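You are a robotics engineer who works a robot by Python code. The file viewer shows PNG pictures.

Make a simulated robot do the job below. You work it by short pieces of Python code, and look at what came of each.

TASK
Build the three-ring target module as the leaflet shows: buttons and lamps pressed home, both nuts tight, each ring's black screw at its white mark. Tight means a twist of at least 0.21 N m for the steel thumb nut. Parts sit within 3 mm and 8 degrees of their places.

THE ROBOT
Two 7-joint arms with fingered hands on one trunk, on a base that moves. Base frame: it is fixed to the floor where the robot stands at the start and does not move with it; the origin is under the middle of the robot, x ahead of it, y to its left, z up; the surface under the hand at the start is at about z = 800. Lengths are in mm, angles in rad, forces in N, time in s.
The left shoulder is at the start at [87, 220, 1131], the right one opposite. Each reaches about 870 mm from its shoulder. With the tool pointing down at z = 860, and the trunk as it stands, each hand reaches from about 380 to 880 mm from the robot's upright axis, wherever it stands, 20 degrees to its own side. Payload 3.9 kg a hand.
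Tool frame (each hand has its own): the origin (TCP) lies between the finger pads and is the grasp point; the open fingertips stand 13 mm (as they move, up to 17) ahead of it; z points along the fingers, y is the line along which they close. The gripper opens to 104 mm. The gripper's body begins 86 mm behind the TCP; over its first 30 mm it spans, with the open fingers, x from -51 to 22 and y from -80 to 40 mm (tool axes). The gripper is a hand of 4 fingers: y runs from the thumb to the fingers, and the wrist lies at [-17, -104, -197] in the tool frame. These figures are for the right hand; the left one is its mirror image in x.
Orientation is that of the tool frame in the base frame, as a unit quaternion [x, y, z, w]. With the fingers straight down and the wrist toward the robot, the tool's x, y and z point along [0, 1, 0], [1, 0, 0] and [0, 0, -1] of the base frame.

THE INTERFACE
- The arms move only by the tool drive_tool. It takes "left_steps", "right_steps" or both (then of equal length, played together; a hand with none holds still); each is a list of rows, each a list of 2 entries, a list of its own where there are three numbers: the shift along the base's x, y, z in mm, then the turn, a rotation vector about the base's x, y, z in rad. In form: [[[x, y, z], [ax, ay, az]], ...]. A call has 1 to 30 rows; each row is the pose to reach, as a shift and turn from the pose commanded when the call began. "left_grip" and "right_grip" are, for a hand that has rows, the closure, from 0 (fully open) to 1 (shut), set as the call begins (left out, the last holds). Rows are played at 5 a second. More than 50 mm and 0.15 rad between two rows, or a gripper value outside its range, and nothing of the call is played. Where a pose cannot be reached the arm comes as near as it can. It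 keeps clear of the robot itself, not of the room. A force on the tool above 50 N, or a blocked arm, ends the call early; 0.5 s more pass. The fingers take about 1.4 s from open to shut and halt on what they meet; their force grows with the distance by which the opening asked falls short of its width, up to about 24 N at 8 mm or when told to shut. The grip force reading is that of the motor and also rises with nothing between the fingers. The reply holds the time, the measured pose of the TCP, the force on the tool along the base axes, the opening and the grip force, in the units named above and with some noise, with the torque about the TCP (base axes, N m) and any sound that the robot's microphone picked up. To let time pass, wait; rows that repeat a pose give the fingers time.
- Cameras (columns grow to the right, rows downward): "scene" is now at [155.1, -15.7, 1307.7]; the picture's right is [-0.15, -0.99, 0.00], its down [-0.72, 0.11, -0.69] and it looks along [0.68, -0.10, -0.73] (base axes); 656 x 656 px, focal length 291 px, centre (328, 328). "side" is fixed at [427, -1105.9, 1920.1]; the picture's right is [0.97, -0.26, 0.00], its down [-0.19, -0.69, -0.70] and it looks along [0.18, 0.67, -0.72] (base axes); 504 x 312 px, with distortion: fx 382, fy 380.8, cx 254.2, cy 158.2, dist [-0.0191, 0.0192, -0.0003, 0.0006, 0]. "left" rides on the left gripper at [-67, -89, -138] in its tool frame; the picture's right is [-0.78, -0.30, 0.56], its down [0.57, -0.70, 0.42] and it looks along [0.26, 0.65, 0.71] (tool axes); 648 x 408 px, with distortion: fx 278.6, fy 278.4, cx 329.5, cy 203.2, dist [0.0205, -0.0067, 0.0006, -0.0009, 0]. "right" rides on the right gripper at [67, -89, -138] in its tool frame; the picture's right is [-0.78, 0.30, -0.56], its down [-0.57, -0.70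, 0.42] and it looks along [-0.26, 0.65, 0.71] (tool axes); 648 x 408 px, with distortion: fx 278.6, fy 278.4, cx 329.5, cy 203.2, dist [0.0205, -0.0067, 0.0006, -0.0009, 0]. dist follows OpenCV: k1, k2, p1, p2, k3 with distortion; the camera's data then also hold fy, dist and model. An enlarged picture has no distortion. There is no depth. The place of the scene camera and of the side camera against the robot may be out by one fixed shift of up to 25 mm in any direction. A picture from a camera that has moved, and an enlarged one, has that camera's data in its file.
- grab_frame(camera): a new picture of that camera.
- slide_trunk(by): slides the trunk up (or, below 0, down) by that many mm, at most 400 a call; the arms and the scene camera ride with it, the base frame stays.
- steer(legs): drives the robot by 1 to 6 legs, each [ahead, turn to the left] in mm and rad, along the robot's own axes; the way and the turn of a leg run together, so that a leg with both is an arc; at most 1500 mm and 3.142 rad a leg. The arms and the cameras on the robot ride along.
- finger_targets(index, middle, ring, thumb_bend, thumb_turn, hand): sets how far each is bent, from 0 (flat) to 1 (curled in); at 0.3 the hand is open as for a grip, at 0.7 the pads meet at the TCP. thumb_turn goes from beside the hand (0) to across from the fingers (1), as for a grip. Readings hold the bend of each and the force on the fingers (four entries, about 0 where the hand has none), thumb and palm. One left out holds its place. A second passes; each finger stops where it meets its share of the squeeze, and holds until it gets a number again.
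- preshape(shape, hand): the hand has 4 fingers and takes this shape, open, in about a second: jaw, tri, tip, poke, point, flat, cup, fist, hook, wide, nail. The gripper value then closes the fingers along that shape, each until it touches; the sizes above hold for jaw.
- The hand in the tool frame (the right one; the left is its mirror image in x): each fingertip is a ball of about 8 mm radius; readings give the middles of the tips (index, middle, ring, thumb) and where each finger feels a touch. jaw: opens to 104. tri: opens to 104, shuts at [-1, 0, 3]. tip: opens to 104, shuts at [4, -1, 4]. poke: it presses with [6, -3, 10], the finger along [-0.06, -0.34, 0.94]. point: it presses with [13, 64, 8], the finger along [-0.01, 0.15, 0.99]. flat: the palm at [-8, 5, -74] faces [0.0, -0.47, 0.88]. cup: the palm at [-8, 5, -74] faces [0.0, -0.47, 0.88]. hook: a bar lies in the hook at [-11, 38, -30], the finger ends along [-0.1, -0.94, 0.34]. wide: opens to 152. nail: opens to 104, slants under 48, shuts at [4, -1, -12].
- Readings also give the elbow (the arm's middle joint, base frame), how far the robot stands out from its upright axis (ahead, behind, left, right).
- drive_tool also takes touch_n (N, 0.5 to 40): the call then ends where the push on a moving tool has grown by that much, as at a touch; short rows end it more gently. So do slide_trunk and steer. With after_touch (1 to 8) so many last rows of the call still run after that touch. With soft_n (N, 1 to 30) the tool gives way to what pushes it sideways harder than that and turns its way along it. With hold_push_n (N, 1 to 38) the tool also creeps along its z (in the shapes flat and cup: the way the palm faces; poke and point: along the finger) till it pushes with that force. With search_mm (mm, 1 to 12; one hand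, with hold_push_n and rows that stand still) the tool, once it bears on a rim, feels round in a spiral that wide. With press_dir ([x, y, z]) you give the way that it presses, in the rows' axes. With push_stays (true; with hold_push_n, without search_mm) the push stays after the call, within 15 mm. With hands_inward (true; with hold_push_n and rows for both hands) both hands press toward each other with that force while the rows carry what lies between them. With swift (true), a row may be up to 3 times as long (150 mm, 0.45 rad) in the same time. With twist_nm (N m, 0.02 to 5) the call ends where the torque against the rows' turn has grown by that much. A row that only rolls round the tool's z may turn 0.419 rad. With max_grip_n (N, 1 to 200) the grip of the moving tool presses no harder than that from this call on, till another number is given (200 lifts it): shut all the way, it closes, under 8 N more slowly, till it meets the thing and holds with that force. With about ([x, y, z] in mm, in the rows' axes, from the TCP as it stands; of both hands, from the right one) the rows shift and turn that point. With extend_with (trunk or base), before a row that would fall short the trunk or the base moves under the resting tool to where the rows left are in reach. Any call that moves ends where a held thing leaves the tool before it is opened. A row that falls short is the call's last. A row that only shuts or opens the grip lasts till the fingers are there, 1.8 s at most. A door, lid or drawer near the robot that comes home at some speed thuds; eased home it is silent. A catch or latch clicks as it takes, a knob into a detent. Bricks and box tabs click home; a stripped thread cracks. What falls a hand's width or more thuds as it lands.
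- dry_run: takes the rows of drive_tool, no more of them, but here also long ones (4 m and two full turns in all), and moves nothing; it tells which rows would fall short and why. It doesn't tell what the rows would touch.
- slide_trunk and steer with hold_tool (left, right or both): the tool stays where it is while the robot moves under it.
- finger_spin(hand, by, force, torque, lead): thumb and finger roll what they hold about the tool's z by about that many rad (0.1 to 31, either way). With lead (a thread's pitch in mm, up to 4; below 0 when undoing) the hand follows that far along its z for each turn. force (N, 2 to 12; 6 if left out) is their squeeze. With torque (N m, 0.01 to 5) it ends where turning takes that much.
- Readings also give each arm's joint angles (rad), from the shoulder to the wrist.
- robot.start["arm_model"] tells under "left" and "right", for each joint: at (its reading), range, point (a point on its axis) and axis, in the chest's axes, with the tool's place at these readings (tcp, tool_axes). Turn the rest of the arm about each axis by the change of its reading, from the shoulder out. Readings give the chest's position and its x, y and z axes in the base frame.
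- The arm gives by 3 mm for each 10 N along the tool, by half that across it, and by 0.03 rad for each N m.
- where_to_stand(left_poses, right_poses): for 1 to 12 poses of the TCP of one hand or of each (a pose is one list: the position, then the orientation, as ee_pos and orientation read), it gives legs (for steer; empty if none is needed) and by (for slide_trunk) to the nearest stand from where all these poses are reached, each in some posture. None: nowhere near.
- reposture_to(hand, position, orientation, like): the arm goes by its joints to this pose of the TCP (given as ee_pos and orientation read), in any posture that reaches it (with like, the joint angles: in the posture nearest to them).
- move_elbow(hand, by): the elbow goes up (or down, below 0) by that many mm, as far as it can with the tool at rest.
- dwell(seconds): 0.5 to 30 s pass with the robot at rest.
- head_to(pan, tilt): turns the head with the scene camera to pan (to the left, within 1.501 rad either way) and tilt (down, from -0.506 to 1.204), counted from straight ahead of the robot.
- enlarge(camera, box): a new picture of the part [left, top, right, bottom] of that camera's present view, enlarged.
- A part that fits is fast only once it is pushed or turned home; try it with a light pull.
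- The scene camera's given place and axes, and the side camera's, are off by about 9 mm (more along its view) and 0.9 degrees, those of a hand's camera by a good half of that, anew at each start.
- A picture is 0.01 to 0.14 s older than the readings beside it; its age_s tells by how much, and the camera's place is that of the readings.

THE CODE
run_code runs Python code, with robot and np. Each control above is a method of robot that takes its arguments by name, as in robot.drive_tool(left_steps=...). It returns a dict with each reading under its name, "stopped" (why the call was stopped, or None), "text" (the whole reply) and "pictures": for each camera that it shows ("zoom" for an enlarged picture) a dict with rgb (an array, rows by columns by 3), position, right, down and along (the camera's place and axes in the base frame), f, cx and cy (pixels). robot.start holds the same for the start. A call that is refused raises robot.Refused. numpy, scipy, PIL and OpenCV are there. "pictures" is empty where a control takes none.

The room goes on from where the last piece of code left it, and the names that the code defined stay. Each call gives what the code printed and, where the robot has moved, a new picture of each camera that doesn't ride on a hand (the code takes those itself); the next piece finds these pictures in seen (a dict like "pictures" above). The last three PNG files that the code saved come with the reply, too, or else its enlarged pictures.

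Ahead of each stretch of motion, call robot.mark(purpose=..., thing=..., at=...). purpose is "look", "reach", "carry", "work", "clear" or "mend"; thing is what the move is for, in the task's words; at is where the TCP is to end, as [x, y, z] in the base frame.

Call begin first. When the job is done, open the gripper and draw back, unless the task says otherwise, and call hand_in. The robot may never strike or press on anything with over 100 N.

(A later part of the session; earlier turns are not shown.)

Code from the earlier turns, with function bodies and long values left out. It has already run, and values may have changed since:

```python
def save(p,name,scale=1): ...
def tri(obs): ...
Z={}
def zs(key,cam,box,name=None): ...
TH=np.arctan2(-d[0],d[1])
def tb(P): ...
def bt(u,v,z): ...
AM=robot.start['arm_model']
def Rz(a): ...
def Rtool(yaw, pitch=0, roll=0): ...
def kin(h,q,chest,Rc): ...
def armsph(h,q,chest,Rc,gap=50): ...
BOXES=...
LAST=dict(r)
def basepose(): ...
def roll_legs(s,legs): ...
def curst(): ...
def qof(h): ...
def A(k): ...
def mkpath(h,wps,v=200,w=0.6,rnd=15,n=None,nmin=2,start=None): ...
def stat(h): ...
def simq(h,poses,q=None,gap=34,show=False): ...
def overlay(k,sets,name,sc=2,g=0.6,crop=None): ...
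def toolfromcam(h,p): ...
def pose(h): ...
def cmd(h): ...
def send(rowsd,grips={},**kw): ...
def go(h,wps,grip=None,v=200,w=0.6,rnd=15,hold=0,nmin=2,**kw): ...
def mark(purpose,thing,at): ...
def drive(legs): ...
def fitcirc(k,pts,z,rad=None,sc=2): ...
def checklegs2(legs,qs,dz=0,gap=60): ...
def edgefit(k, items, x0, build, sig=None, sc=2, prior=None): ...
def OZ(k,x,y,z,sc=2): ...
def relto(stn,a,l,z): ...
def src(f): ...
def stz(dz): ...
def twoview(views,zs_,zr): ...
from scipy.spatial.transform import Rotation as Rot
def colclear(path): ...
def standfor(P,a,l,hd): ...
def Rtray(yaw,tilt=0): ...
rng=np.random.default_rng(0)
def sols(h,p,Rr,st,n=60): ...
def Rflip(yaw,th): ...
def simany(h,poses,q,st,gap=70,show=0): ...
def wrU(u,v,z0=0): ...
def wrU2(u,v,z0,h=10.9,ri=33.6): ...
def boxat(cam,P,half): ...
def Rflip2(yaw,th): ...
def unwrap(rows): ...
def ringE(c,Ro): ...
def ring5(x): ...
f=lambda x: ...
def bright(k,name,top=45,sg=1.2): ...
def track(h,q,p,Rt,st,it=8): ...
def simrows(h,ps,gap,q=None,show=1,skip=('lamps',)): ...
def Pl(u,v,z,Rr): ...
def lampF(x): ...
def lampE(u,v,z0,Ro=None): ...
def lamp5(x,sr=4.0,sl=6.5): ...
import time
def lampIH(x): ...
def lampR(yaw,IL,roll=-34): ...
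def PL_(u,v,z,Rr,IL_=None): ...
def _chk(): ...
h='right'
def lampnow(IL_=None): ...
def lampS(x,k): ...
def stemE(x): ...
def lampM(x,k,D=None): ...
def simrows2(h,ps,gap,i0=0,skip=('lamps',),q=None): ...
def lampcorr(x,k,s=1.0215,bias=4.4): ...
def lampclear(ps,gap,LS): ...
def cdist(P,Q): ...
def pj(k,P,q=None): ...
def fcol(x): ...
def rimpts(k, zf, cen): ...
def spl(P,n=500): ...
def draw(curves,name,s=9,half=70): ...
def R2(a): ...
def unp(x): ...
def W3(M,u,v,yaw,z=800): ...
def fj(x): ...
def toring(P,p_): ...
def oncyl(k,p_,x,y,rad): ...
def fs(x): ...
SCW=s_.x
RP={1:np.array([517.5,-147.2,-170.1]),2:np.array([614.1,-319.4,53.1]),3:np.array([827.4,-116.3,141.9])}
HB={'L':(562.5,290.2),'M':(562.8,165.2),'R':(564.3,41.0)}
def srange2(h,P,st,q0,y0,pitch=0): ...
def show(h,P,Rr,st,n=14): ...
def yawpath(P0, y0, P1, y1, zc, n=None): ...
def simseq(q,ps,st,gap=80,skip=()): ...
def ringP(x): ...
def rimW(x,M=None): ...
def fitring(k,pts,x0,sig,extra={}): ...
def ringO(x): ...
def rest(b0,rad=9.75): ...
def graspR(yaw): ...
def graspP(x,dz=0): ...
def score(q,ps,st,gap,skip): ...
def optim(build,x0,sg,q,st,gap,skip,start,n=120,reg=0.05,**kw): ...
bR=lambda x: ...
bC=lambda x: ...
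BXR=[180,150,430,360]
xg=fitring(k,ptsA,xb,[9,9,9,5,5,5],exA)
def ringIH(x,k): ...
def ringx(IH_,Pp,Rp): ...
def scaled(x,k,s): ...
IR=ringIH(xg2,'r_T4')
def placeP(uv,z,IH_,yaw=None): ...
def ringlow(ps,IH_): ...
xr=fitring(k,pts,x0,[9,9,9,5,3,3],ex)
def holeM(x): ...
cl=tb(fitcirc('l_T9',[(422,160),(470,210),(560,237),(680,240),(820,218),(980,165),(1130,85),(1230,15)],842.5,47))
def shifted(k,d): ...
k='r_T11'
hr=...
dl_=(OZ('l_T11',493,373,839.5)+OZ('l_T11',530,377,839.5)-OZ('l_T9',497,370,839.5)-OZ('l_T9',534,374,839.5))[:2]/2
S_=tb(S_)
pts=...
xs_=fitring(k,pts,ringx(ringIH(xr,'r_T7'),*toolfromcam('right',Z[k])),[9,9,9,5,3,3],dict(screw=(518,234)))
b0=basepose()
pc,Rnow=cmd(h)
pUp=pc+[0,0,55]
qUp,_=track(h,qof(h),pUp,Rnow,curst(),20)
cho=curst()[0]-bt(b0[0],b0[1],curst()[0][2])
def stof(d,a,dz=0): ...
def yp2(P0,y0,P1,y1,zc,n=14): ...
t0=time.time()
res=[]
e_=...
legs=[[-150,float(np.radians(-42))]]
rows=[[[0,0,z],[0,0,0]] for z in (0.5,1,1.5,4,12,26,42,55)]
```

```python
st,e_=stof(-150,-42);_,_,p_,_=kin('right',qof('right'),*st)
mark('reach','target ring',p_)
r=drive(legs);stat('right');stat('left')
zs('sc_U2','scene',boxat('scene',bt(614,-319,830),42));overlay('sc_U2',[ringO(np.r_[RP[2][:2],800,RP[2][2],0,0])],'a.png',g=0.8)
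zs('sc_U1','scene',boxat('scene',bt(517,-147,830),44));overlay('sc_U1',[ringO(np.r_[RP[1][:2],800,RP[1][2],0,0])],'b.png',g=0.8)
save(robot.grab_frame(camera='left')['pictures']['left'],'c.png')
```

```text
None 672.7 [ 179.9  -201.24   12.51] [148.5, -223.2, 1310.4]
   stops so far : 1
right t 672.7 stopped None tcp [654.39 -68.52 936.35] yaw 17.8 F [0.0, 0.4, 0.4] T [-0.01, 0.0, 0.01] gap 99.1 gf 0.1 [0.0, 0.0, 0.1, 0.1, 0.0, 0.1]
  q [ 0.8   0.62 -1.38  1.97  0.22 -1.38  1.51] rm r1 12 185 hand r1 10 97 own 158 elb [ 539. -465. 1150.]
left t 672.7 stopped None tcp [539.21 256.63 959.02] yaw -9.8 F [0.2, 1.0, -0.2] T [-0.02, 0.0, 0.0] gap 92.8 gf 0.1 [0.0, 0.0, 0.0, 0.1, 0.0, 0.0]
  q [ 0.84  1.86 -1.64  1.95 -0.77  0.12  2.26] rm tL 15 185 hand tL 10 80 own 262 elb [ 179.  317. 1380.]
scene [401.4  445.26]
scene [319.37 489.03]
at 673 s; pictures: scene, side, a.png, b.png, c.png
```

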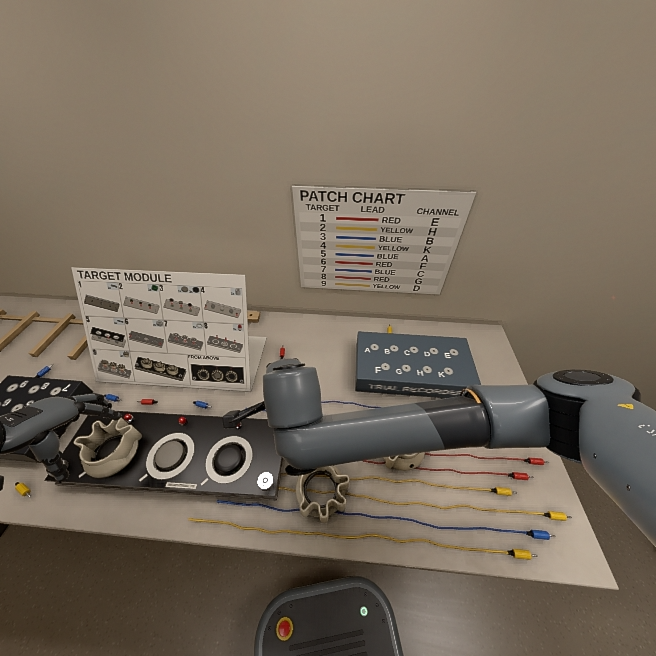

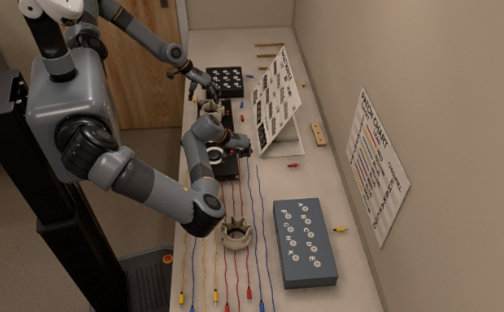

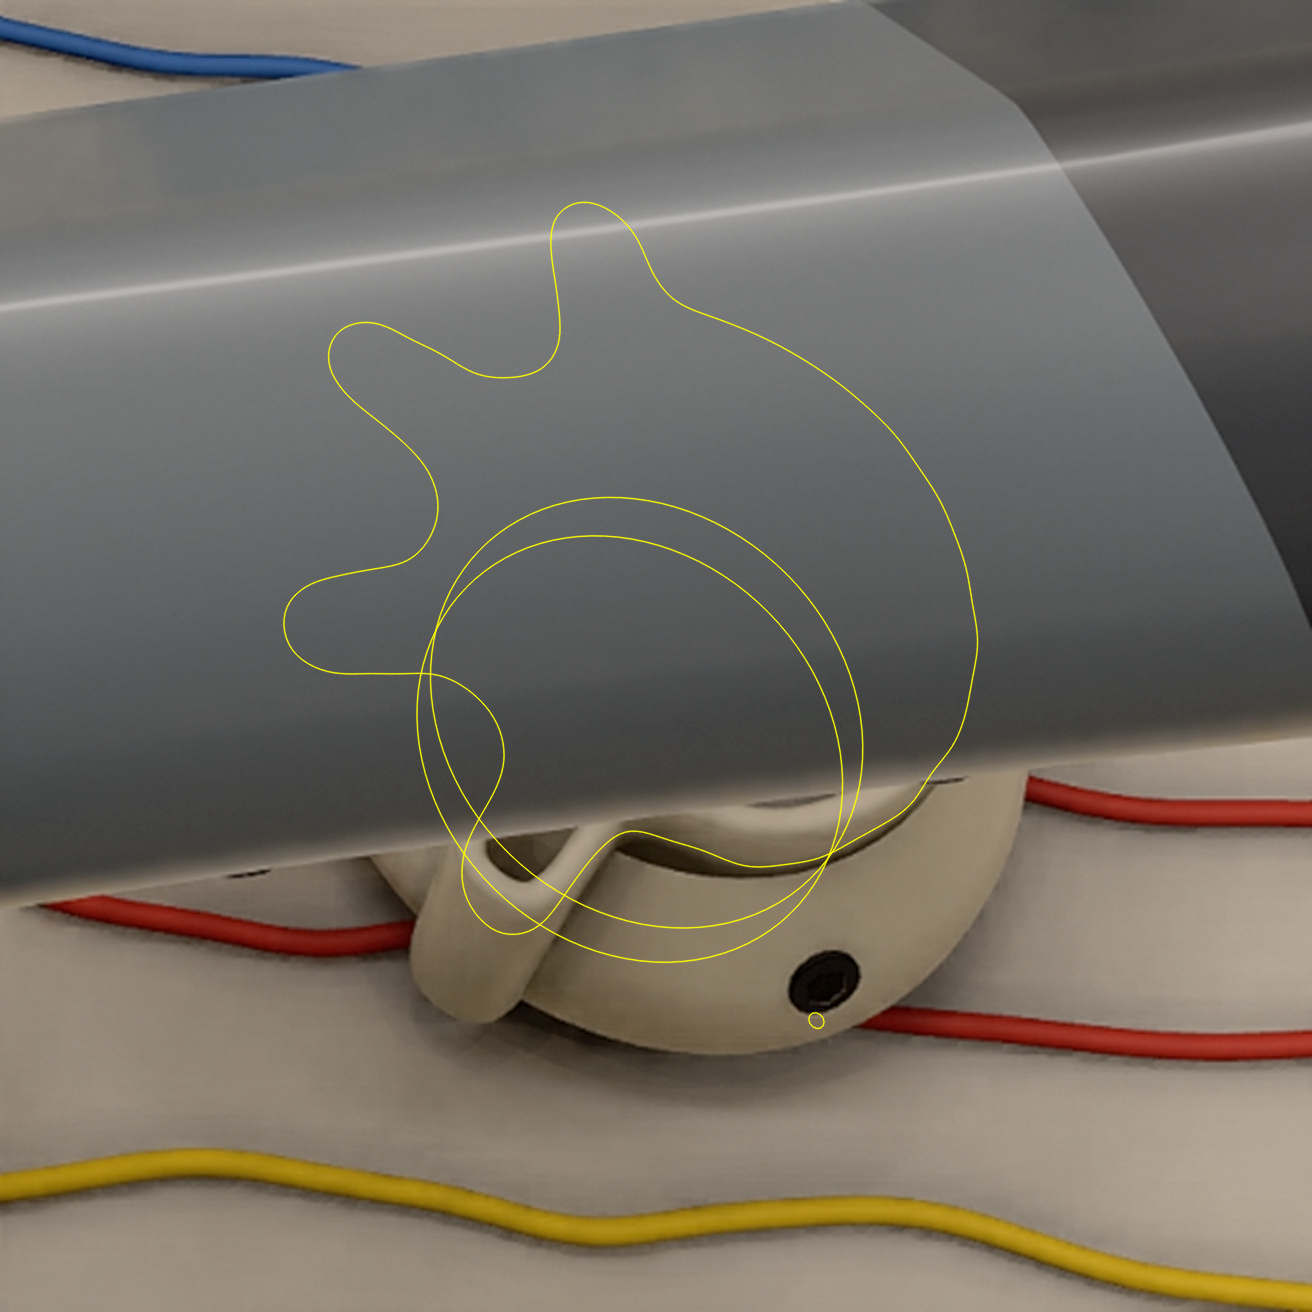

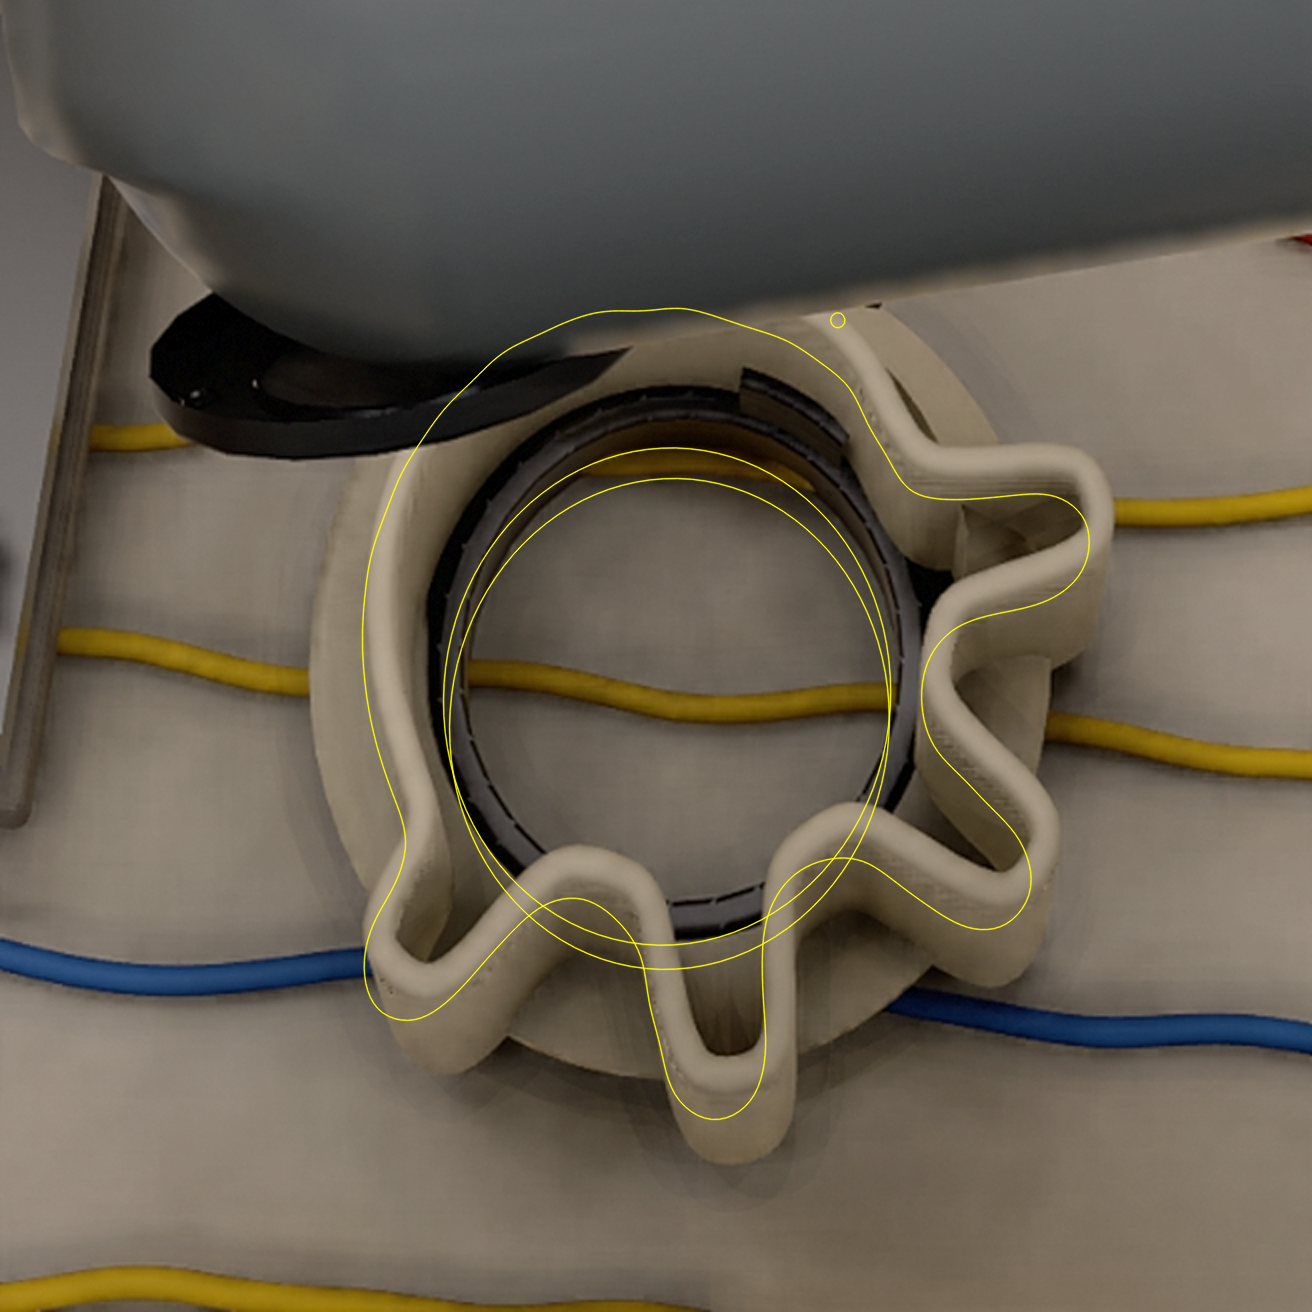

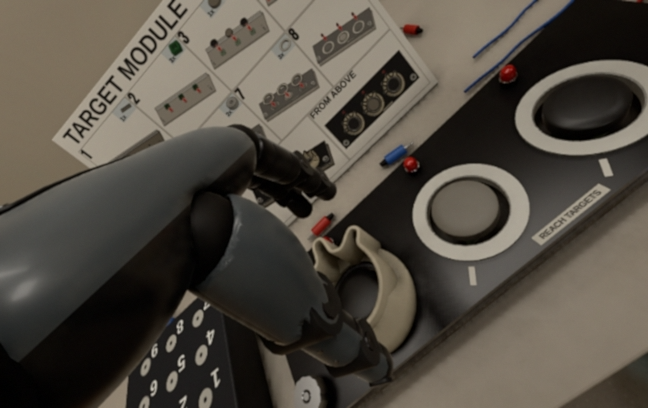

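```python
zs('sc_UM','scene',[135,420,265,500]);overlay('sc_UM',[],'a.png',g=0.7)
zs('r_U0','right',[100,0,480,408]);Z['r_U00']=robot.grab_frame(camera='right')['pictures']['right'];save(Z['r_U00'],'b.png')
Z['l_U0']=robot.grab_frame(camera='left')['pictures']['left']
PLn,RLn=pose('left');qc=A('l_U0');Mc=np.array([qc['right'],qc['down'],qc['along']]).T;camT=RLn.T@(np.array(qc['position'])-PLn);McT=RLn.T@Mc
for P,yaw in (((385,340,960),-5),((385,340,960),5),((380,300,950),0),((370,280,940),0),((370,280,940),-10),((400,380,960),-10)):
    Rr=Rtool(yaw);c_=bt(*P)+Rr@camT;o=[]
    for j in 'MR':
        d=(Rr@McT).T@(bt(HB[j][0]-38,HB[j][1]+31,855)-c_);o.append((329+278*d[0]/d[2],203+278*d[1]/d[2]))
    print(P,yaw,tb(c_).round(),np.round(o).tolist())
pts=[(490,875),(515,897),(545,885),(580,840),(640,815),(720,825),(790,828),(870,808),(472,845)]
x2=fitring('sc_U2',pts,np.r_[619,-320,800,53,0,0],[20,20,.01,1.5,.01,.01],dict(screw=(824,982)))
pts=[(830,330),(870,385),(915,450),(980,460),(1060,458),(1098,500),(1085,555),(1020,582),(955,610),(937,670),(965,735),(1020,795),(1045,850),(1015,890),(960,878),(900,835),(850,816),(795,845),(778,920),(778,1020),(760,1065),(715,1072),(680,1030),(655,930),(630,880),(580,857),(535,885),(480,945),(425,980),(385,960),(385,915),(420,860),(420,790),(392,680),(385,570),(405,480)]
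x1=fitring('sc_U1',pts,np.r_[522,-149,800,-170,0,0],[20,20,.01,5,.01,.01])
```

```text
(385, 340, 960) -5 [ 296.  285. 1096.] [[435.0, 108.0], [536.0, 21.0]]
(385, 340, 960) 5 [ 307.  270. 1096.] [[470.0, 104.0], [604.0, 15.0]]
(380, 300, 950) 0 [ 297.  237. 1086.] [[414.0, 122.0], [523.0, 37.0]]
(370, 280, 940) 0 [ 287.  217. 1076.] [[391.0, 124.0], [495.0, 41.0]]
(370, 280, 940) -10 [ 277.  233. 1076.] [[366.0, 134.0], [448.0, 51.0]]
(400, 380, 960) -10 [ 307.  333. 1096.] [[457.0, 90.0], [550.0, -3.0]]
rms px 7.3 [ 618.53 -321.69  800.     52.11   -0.     -0.  ]
rms px 4.1 [ 521.72 -148.94  800.   -170.31   -0.      0.  ]
at 673 s; pictures: a.png, b.png
```

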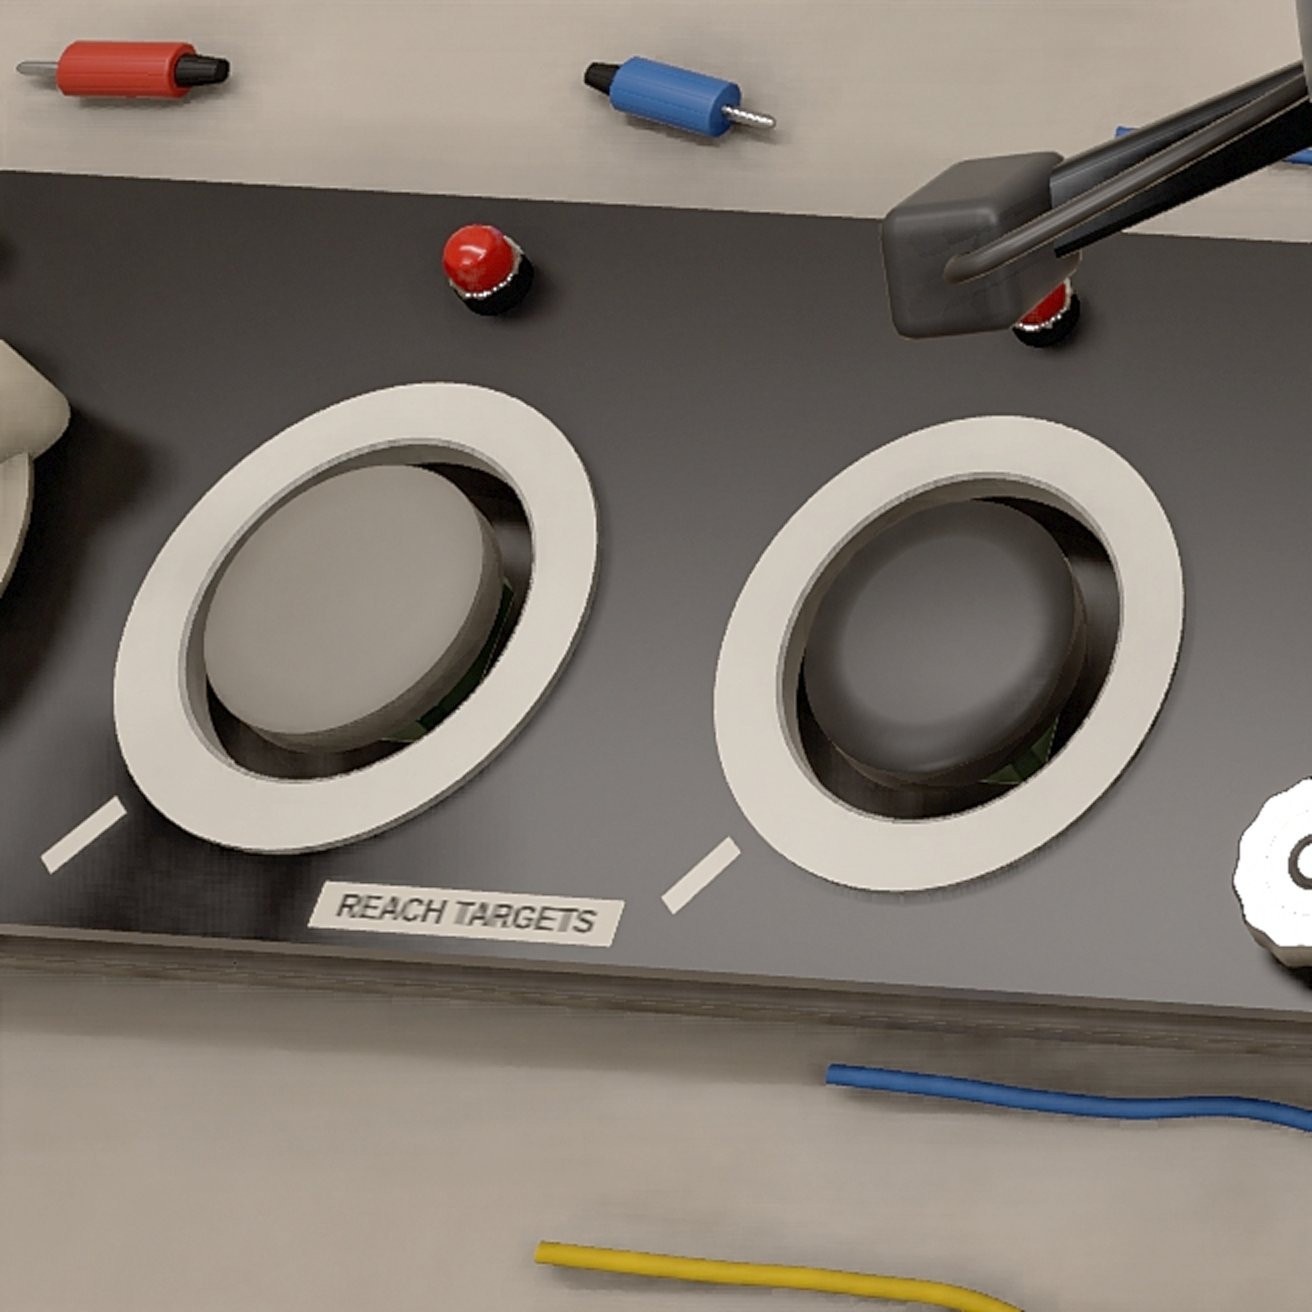

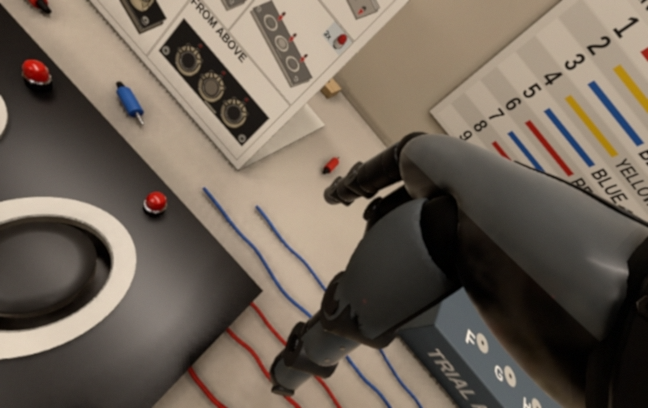

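```python
k='sc_UM'
cM=tb(fitcirc(k,[(440,382),(330,408),(220,490),(140,600),(113,700),(135,785),(200,838),(280,848),(400,815),(520,715),(585,610),(598,520),(560,432)],842.5,47))
cR=tb(fitcirc(k,[(1005,415),(890,447),(790,530),(725,640),(715,740),(755,835),(830,880),(910,890),(1020,858),(1120,770),(1175,660),(1180,560),(1130,462)],842.5,47))
for c_,m_ in ((cM,[(40,856),(52,873)]),(cR,[(662,898),(674,914)])):
    d_=np.mean([OZ(k,*p_,839.5) for p_ in m_],0)[:2]-c_[:2];print('mark',np.degrees(np.arctan2(d_[1],d_[0])),np.hypot(*d_))
zs('r_U1','right',[0,175,190,365]);overlay('r_U1',[],'a.png',g=0.6);
```

```text
circle [559.72 169.5  842.5 ] free r 47.0 rms 0.57
circle [559.68  44.28 842.5 ] free r 47.0 rms 0.51
mark 140.7140509408918 66.62936499577938
mark 140.7884645851479 66.41091643539774
at 673 s; pictures: a.png
```

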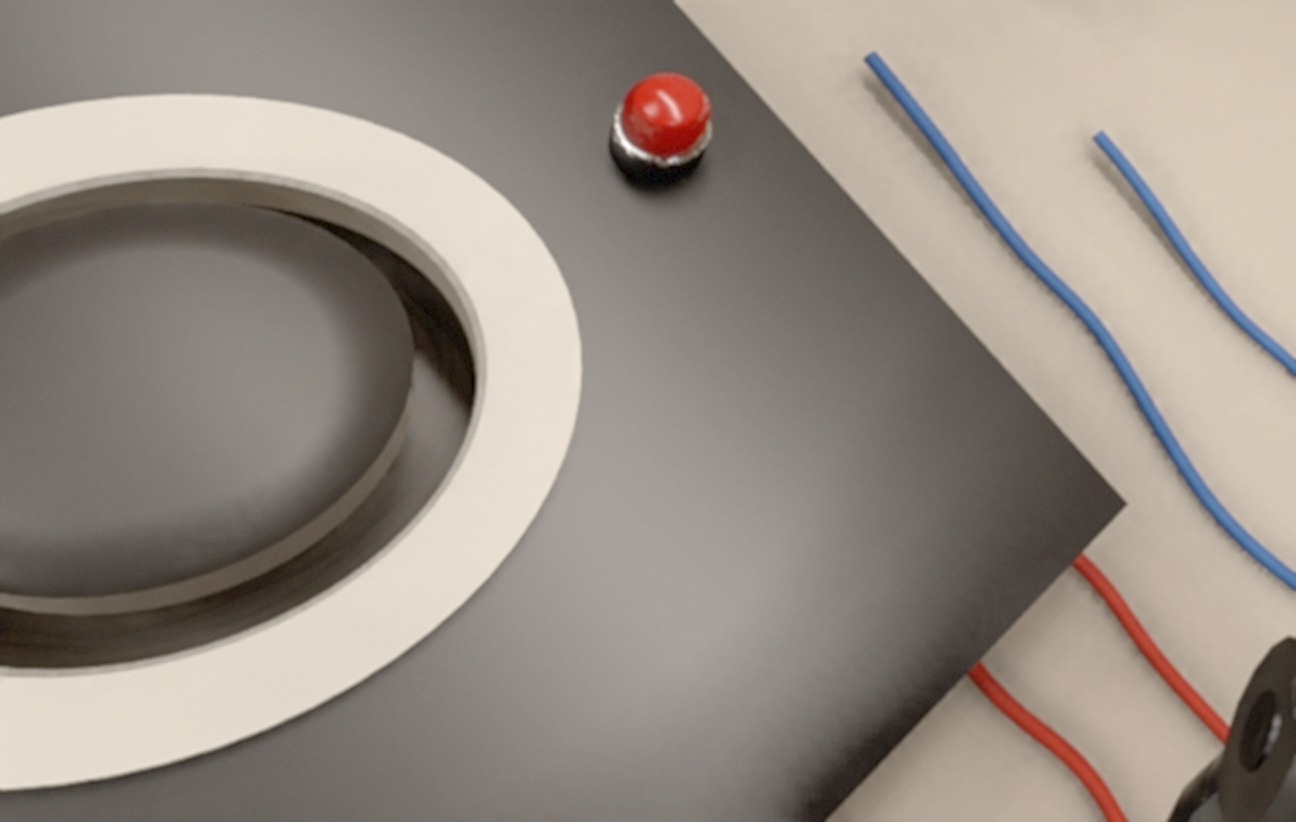

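```python
cRr=tb(fitcirc('r_U1',[(10,115),(190,94),(350,117),(470,172),(550,260),(582,370),(555,490),(470,600),(340,695),(180,760),(10,790)],842.5,47))
OFF=cRr[:2]-cR[:2];print('offset',OFF)
HB['M']=tuple(cM[:2]+OFF);HB['R']=tuple(cR[:2]+OFF);x2f=x2.copy();x2f[:2]+=OFF;x2f[3]=53;x1f=x1.copy();x1f[:2]+=OFF;print(HB,x2f,x1f)
def pickP(x,dz=0,y=-6.0):
    Rr=Rz(TH+np.radians(x[3]))@IR[1].T;return bt(x[0],x[1],800+dz)-Rr@np.array([4.6,y,49.0]),Rr
hv,Rh=pickP(x2f,30);pc,Rnow=cmd(h);print(tb(hv),tb(pc))
bR=lambda x:[(bt(x[0],x[1],x[2]),Rtool(x[3],x[4],x[5])),(hv+[0,0,22]+bt(x[6],x[7],0),Rtool(x[8],x[9]/2,x[10]/2)),(hv,Rh)]
xR,qR=optim(bR,[650,-180,935,60,0,0,3,15,108,0,0],[20,20,5,12,8,8,5,5,5,5,5],qof(h),curst(),102,('r2',),(pc,Rnow),n=100,v=230,w=0.9,rnd=25)
gp,_=pickP(x2f);qG,_=track(h,qR,gp,Rh,curst(),10);pH,RLf=placeP(HB['M'],856,IR)
bC=lambda x:[(gp+[0,0,60],Rh),(bt(x[0],-150,935),Rtool(x[1],x[2],x[3])),(bt(x[4],110,935),Rtool(x[5],x[6]/2,x[7]/2)),(pH+[0,0,15],RLf),(pH,RLf)]
xC,qC=optim(bC,[625,95,0,0,575,66,0,0],[15,10,4,4,10,6,4,4],qG,curst(),80,('r2','tL'),(gp,Rh),n=60,v=200,w=0.8,rnd=20)
rowsR,psR=mkpath(h,bR(xR),230,0.9,25,start=cmd(h))
PLt=bt(380,300,955);rowsL,psL=mkpath('left',[(PLt,Rtool(0))],start=cmd('left'),n=len(rowsR))
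print(simq('left',psL,gap=93));print(robot.dry_run(right_steps=rowsR,left_steps=rowsL)['text'][:100])
```

```text
circle [562.43  42.04 842.5 ] free r 47.7 rms 0.57
offset [ 2.76 -2.24]
{'L': (562.5, 290.2), 'M': (np.float64(562.4755411806591), np.float64(167.25910145728238)), 'R': (np.float64(562.4335237982964), np.float64(42.040063323531))} [ 621.29 -323.94  800.     53.     -0.     -0.  ] [ 524.47 -151.18  800.   -170.31   -0.      0.  ]
[ 623.05 -317.1   879.07] [654.39 -68.52 936.35]
start {'dq': np.float64(0.64), 'sum': np.float64(9.3), 'm': np.float64(0.31), 'c': 61, 'own': 157, 'e': np.float64(0.0)}
best {'dq': np.float64(0.26), 'sum': np.float64(6.7), 'm': np.float64(0.44), 'c': 60, 'own': 163, 'e': np.float64(0.0)} [ 665. -196.  932.   50.   24.   10.    2.   18.  113.    3.    3.] [ 0.67  1.32 -1.17  1.97  1.91 -0.87 -1.35]
start {'dq': np.float64(0.24), 'sum': np.float64(7.4), 'm': np.float64(0.36), 'c': 61, 'own': 81, 'e': np.float64(0.0)}
best {'dq': np.float64(0.21), 'sum': np.float64(7.3), 'm': np.float64(0.36), 'c': 61, 'own': 83, 'e': np.float64(0.0)} [627.  99.   0.   0. 582.  71.   1.   2.] [ 0.91 -0.04 -1.38  1.3   0.38 -0.97  0.86]
{'q': array([ 1.46,  2.4 , -2.57,  2.18, -0.31,  0.1 ,  1.44]), 'emax': np.float64(3.2), 'clear': 79, 'own': 232, 'dq': np.float64(0.68)}
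every row is in reach
left fingertips at the last pose, as now bent (base frame): [[472.0, 220.0, 95
at 673 s; pictures: scene, side
```

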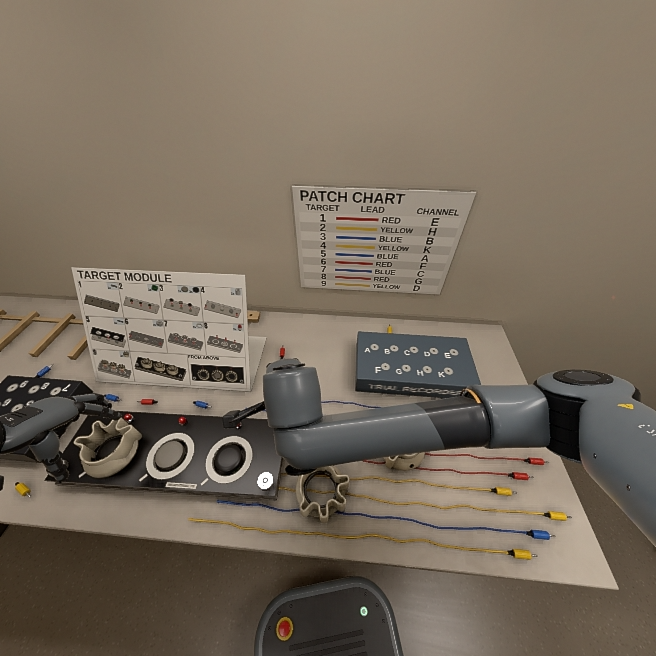

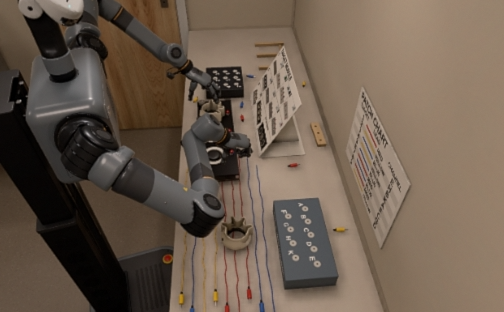

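```python
LOl,HIl=np.array(AM['left']['range']).T;out=[]
for P in ((400,340,930),(420,360,950),(400,300,920),(380,330,900),(430,340,930),(370,360,920),(400,380,930)):
  for yaw in (-25,-10,5):
   for pit in (0,-10,10):
    Rr=Rtool(yaw,pit);c_=bt(*P)+Rr@camT;o=[]
    for j in 'MR':
        d=(Rr@McT).T@(bt(HB[j][0]-38,HB[j][1]+31,855)-c_);o.append((329+278*d[0]/d[2],203+278*d[1]/d[2]))
    o=np.array(o)
    if o[:,0].min()<385 or o[:,0].max()>580 or o[:,1].min()<50: continue
    _,psL=mkpath('left',[(bt(P[0]+40,P[1]-20,955),Rr),(bt(*P),Rr)],start=cmd('left'),n=len(rowsR));s=simq('left',psL,gap=93)
    out.append((s['dq'],round(float(np.minimum(s['q']-LOl,HIl-s['q']).min()),2),s['clear'],P,yaw,pit,o.round().tolist(),tb(c_).round()))
for o in sorted(out,key=lambda o:o[0]-o[1]*0.5)[:8]: print(o)
```

```text
(np.float64(0.74), 0.55, 80, (400, 340, 930), -25, -10, [[391.0, 137.0], [453.0, 57.0]], array([ 278.,  328., 1050.]))
(np.float64(0.78), 0.59, 69, (430, 340, 930), -25, -10, [[410.0, 141.0], [477.0, 54.0]], array([ 308.,  328., 1050.]))
(np.float64(0.79), 0.54, 77, (420, 360, 950), -25, -10, [[421.0, 138.0], [483.0, 57.0]], array([ 298.,  348., 1070.]))
(np.float64(0.97), 0.27, 70, (400, 300, 920), -10, -10, [[400.0, 143.0], [496.0, 54.0]], array([ 285.,  257., 1040.]))
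at 673 s; pictures: none, as the robot has not moved
```

```python
SR=np.vstack([armsph('right',qC,*curst(),102)[0]])
def lcost(x):
    Rr=Rtool(*x[3:]);P=bt(*x[:3]);c_=P+Rr@camT;o=[]
    for j in 'MR':
        d=(Rr@McT).T@(bt(HB[j][0]-38,HB[j][1]+31,855)-c_);o.append((329+278*d[0]/d[2],203+278*d[1]/d[2]))
    o=np.array(o);_,psL=mkpath('left',[(P,Rr)],start=cmd('left'),n=len(rowsR));s=simq('left',psL,gap=93)
    SL=armsph('left',s['q'],*curst(),93)[0];dd=(np.linalg.norm(SL[:,None,:3]-SR[None,:,:3],axis=2)-SL[:,None,3]-SR[None,:,3]).min()
    m=np.minimum(s['q']-LOl,HIl-s['q']).min();c=tb(c_);el=np.degrees(np.arctan2(c[2]-855,np.hypot(c[0]-525,c[1]-198)))
    cost=s['dq']*10+max(0,0.3-m)*10+max(0,60-s['clear'])*0.1+max(0,100-dd)*0.1+max(0,395-o[:,0].min())*0.05+max(0,o[:,0].max()-570)*0.05+max(0,55-o[:,1].min())*0.05+max(0,el-42)*0.1+np.linalg.norm(P-cmd('left')[0])*0.004+s['emax']
    return cost,(s['dq'],round(m,2),s['clear'],round(dd),o.round().tolist(),round(el),s['q'])
best=None
for x0 in ([430,340,930,-25,-10,0],[430,340,940,-10,0,15],[430,340,940,-10,0,-15]):
    xb=np.array(x0,float);cb,ib=lcost(xb)
    for it in range(110):
        x=xb+np.array([20,20,15,8,6,6])*rng.normal(size=6)*(rng.random(6)<0.5)*(1-it/160);c,i_=lcost(x)
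        if c<cb: xb,cb,ib=x,c,i_
    print(round(cb,2),xb.round(),ib)
    if best is None or cb<best[0]: best=(cb,xb)
xLp=best[1]
```

```text
2.42 [431. 316. 982.  -9.  11.  -4.] (np.float64(0.03), np.float64(0.44), 82, 102, [[416.0, 141.0], [509.0, 57.0]], 58, array([ 0.81,  2.12, -1.7 ,  1.98, -0.6 ,  0.39,  2.04]))
2.47 [499. 444. 959. -35.   7. -24.] (np.float64(0.17), np.float64(0.51), 77, 166, [[442.0, 122.0], [481.0, 66.0]], 42, array([ 0.8 ,  1.31, -1.65,  0.55, -0.28,  1.48,  1.53]))
2.6 [440. 357. 962.  -5.  13. -11.] (np.float64(0.07), np.float64(0.59), 71, 126, [[454.0, 126.0], [563.0, 55.0]], 55, array([ 0.75,  1.98, -1.67,  1.73, -0.41,  0.54,  2.  ]))
at 673 s; pictures: none, as the robot has not moved
```

```python
rowsL,psL=mkpath('left',[(bt(438,350,964),Rtool(-6,13,-10))],start=cmd('left'),n=len(rowsR));print(simq('left',psL,gap=93))
mark('reach','target ring',hv)
r=send({'right':rowsR,'left':rowsL})
print(LAST['right_fingertips'])
zs('r_V1','right',[170,170,400,360]);overlay('r_V1',[],'a.png',g=0.75);overlay('r_V1',[ringO(x2f)],'b.png',g=0.75)
Z['l_V0']=robot.grab_frame(camera='left')['pictures']['left'];save(Z['l_V0'],'c.png')
```

```text
{'q': array([ 0.76,  2.  , -1.68,  1.77, -0.44,  0.52,  2.  ]), 'emax': np.float64(0.0), 'clear': 74, 'own': 258, 'dq': np.float64(0.06)}
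Traceback (most recent call last):
  File "code366", line 3, in <module>
    r=send({'right':rowsR,'left':rowsL})
  File "code71", line 6, in send
    r=upd(robot.drive_tool(**a,**kw))
          ~~~~~~~~~~~~~~~~^^^^^^^^^^
Refused: row 3 steps farther than a row can; nothing moved
at 673 s; pictures: scene, side
```

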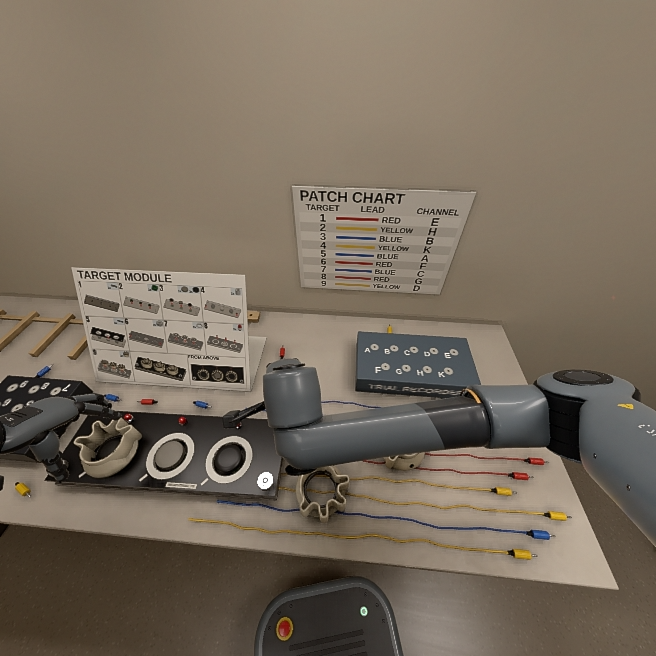

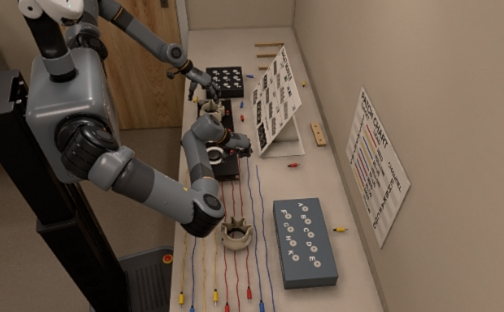

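```python
rowsR,psR=mkpath(h,bR(xR),230,0.72,25,start=cmd(h));print(len(rowsR),score(qof(h),psR,curst(),102,('r2',))[1])
rowsL,psL=mkpath('left',[(bt(438,350,964),Rtool(-6,13,-10))],start=cmd('left'),n=len(rowsR))
r=send({'right':rowsR,'left':rowsL})
print(LAST['right_fingertips'])
zs('r_V1','right',[170,170,400,360]);overlay('r_V1',[],'a.png',g=0.75);overlay('r_V1',[ringO(x2f)],'b.png',g=0.75)
Z['l_V0']=robot.grab_frame(camera='left')['pictures']['left'];save(Z['l_V0'],'c.png')
```

```text
16 {'dq': np.float64(0.23), 'sum': np.float64(6.7), 'm': np.float64(0.44), 'c': 60, 'own': 162, 'e': np.float64(0.0)}
right t 676.5 stopped None tcp [ 623.23 -318.43  877.46] yaw 115.9 F [0.0, -0.3, 0.8] T [0.05, 0.0, 0.02] gap 99.0 gf 0.1 [0.0, 0.1, 0.0, 0.1, 0.1, 0.0]
  q [ 0.64  1.3  -1.14  1.96  1.9  -0.89 -1.34] ] arm r2 15 129 hand r2 10 27 own 248 elb [ 477. -626. 1252.]
  off cmd [ 0.18 -1.33 -1.61] [ 0.01  0.05 -0.07]
left t 676.5 stopped None tcp [437.15 350.69 962.63] yaw -6.0 F [0.3, 0.2, -0.6] T [0.03, -0.02, -0.01] gap 92.8 gf 0.0 [0.0, 0.1, 0.1, 0.0, 0.1, 0.0]
  q [ 0.72  2.   -1.64  1.77 -0.44  0.52  2.  ] rm tL 15 219 hand tL 13 80 own 258 elb [ 149.  305. 1404.]
  off cmd [-0.85  0.69 -1.37] [ 0.27 -0.02 -0.05]
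   stops so far : 1
[[12.7, 53.9, 4.1], [-11.1, -2.3, -46.4], [-30.1, -6.8, -53.8], [-0.2, -60.0, 0.6]]
at 676 s; pictures: scene, side, a.png, b.png, c.png
```

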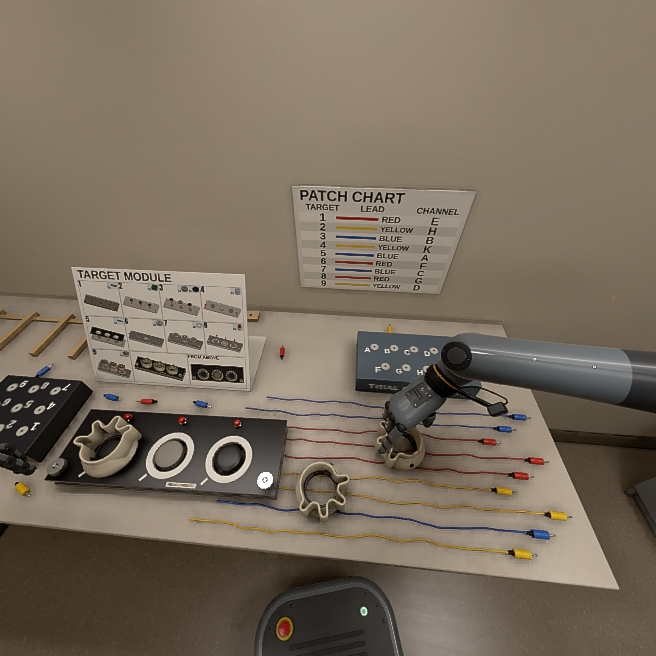

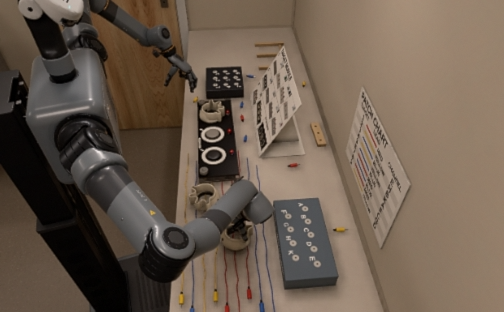

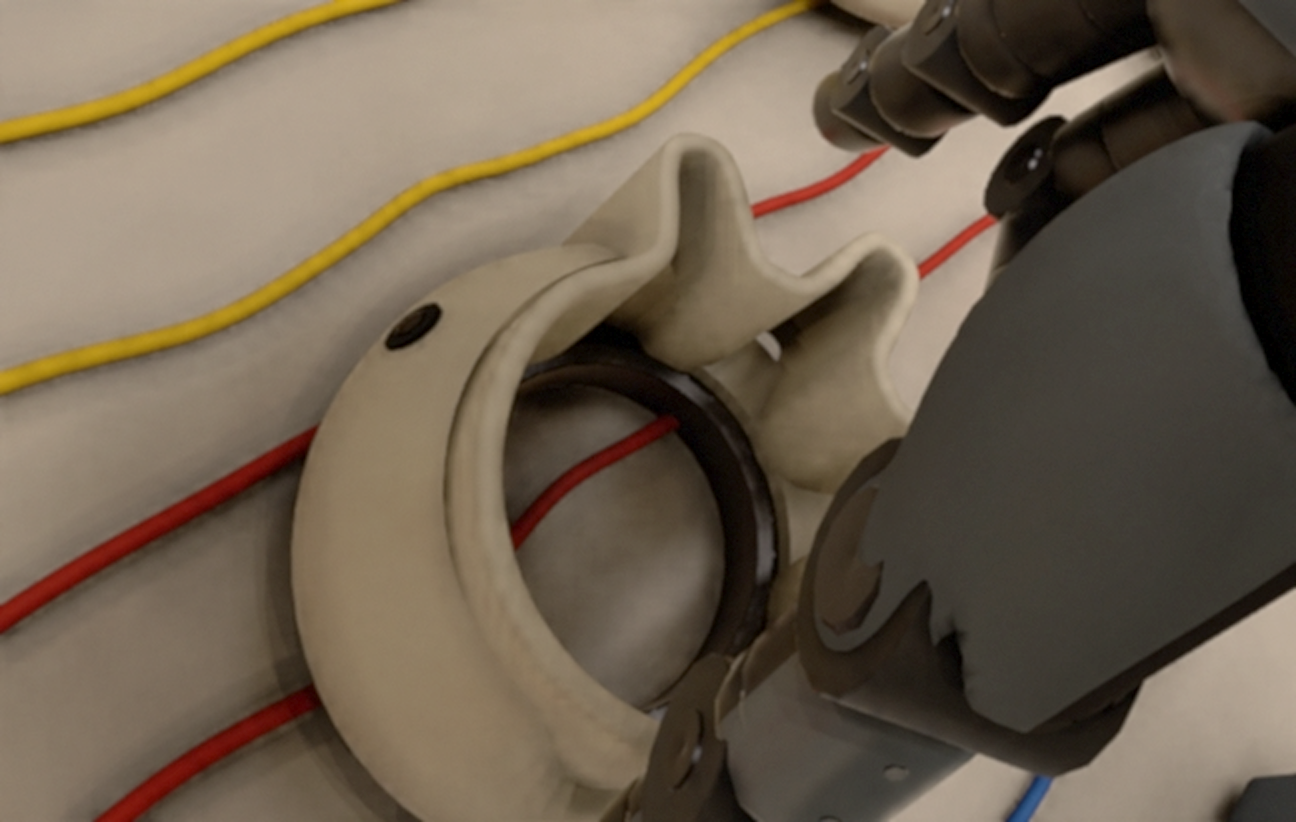

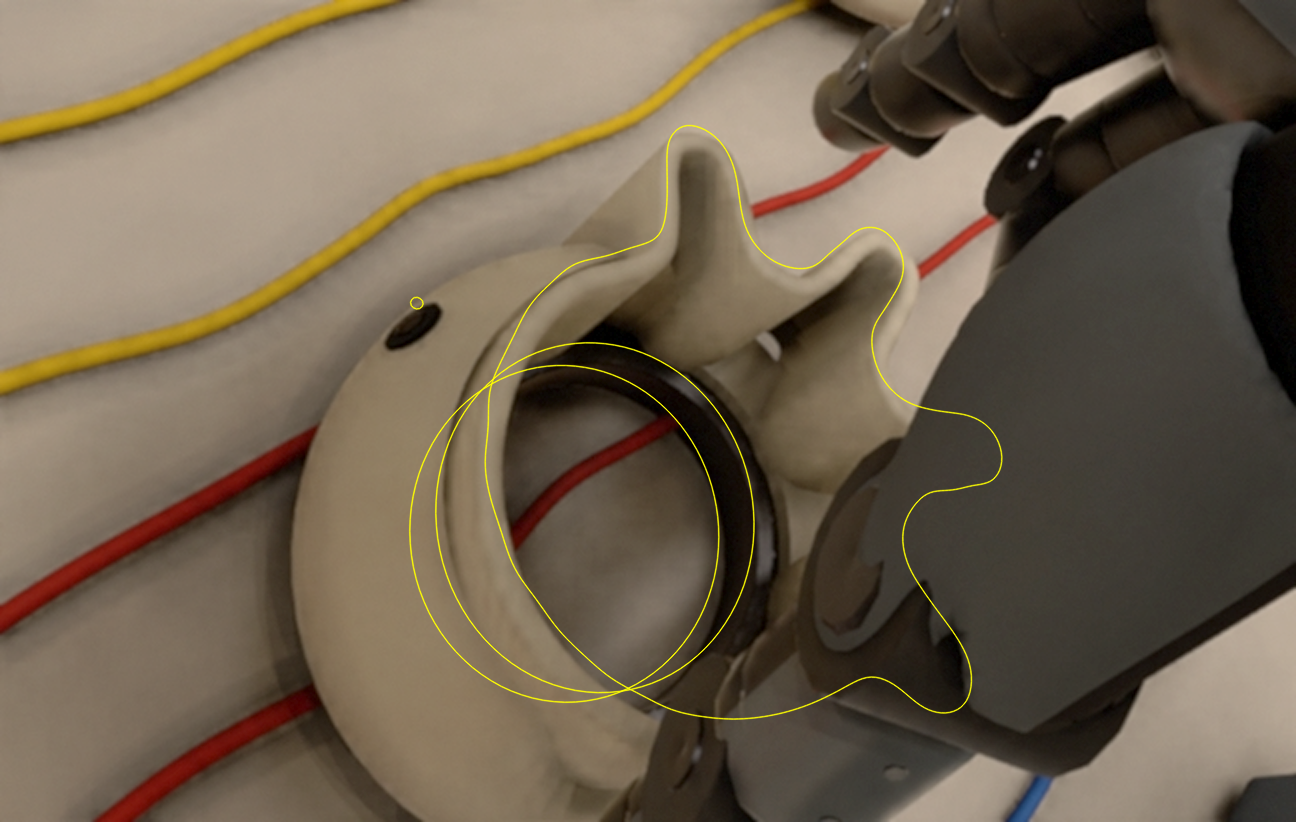

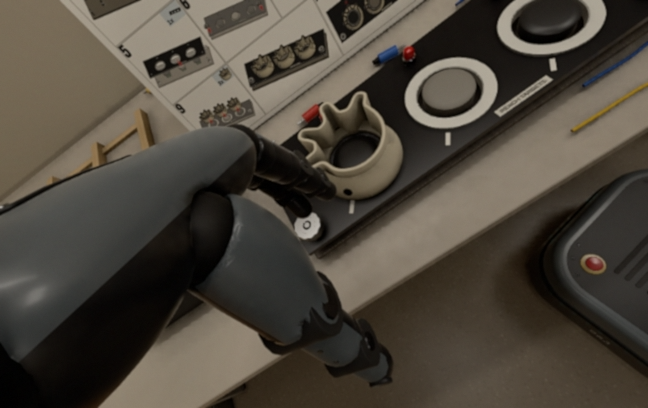

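```python
k='r_V1'
pts=[(645,722),(590,690),(540,635),(505,560),(490,470),(497,395),(522,335),(565,290),(615,270),(655,255),(670,205),(670,160),(695,141),(722,162),(740,215),(760,265),(800,288),(840,267),(878,243),(905,265),(903,305),(882,355),(890,400)]
ex=dict(screw=(413,327),bot=[(525,395),(575,386),(635,401),(690,448),(719,510),(724,570),(708,635),(672,685)],top=[(525,380),(585,364),(655,380),(715,430),(750,495),(757,565)])
xa=fitring(k,pts,x2f,[9,9,9,5,.5,.5],ex);xb=scaled(xa,k,1.015);print(xb)
Pp,Rp=toolfromcam('right',Z[k]);gp,Rh2=pickP(xb,xb[2]-800);dl=gp-Pp;print(tb(dl),np.degrees(Rot.from_matrix(Rh2@Rh.T).as_rotvec()))
if np.linalg.norm(dl[:2])<6 and abs(dl[2]+30)<4:
    tg=cmd(h)[0]+np.r_[dl[:2],-28.0]
    mark('reach','target ring',tg)
    r=go(h,[(tg+[0,0,20],Rh2),(tg,Rh2)],v=60,rnd=4,touch_n=2.5)
    zs('r_V2','right',BXR);overlay('r_V2',[ringO(ringx(ringIH(xg,'r_T4'),*toolfromcam('right',Z['r_V2'])))],'b.png',g=0.75)
```

```text
rms px 2.1 [ 624.9  -326.81  801.66   53.11   -0.2    -0.65]
[ 625.22 -325.29  798.44   53.11   -0.2    -0.65]
[  3.74  -0.02 -29.95] [-0.   -0.    0.11]
right t 678.2 stopped None tcp [ 624.48 -318.38  849.75] yaw 115.8 F [0.7, -0.8, 0.0] T [0.0, 0.03, -0.01] gap 99.0 gf 0.1 [0.1, 0.0, 0.0, 0.0, 0.0, 0.0]
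  q [ 0.62  1.24 -1.16  1.89  1.88 -0.88 -1.38] ] arm r2 15 103 hand r2 10 1 own 244 elb [ 480. -618. 1235.]
  off cmd [-2.31 -1.26 -1.33] [ 0.06  0.06 -0.26]
   stops so far : 1
at 678 s; pictures: scene, side, b.png
```

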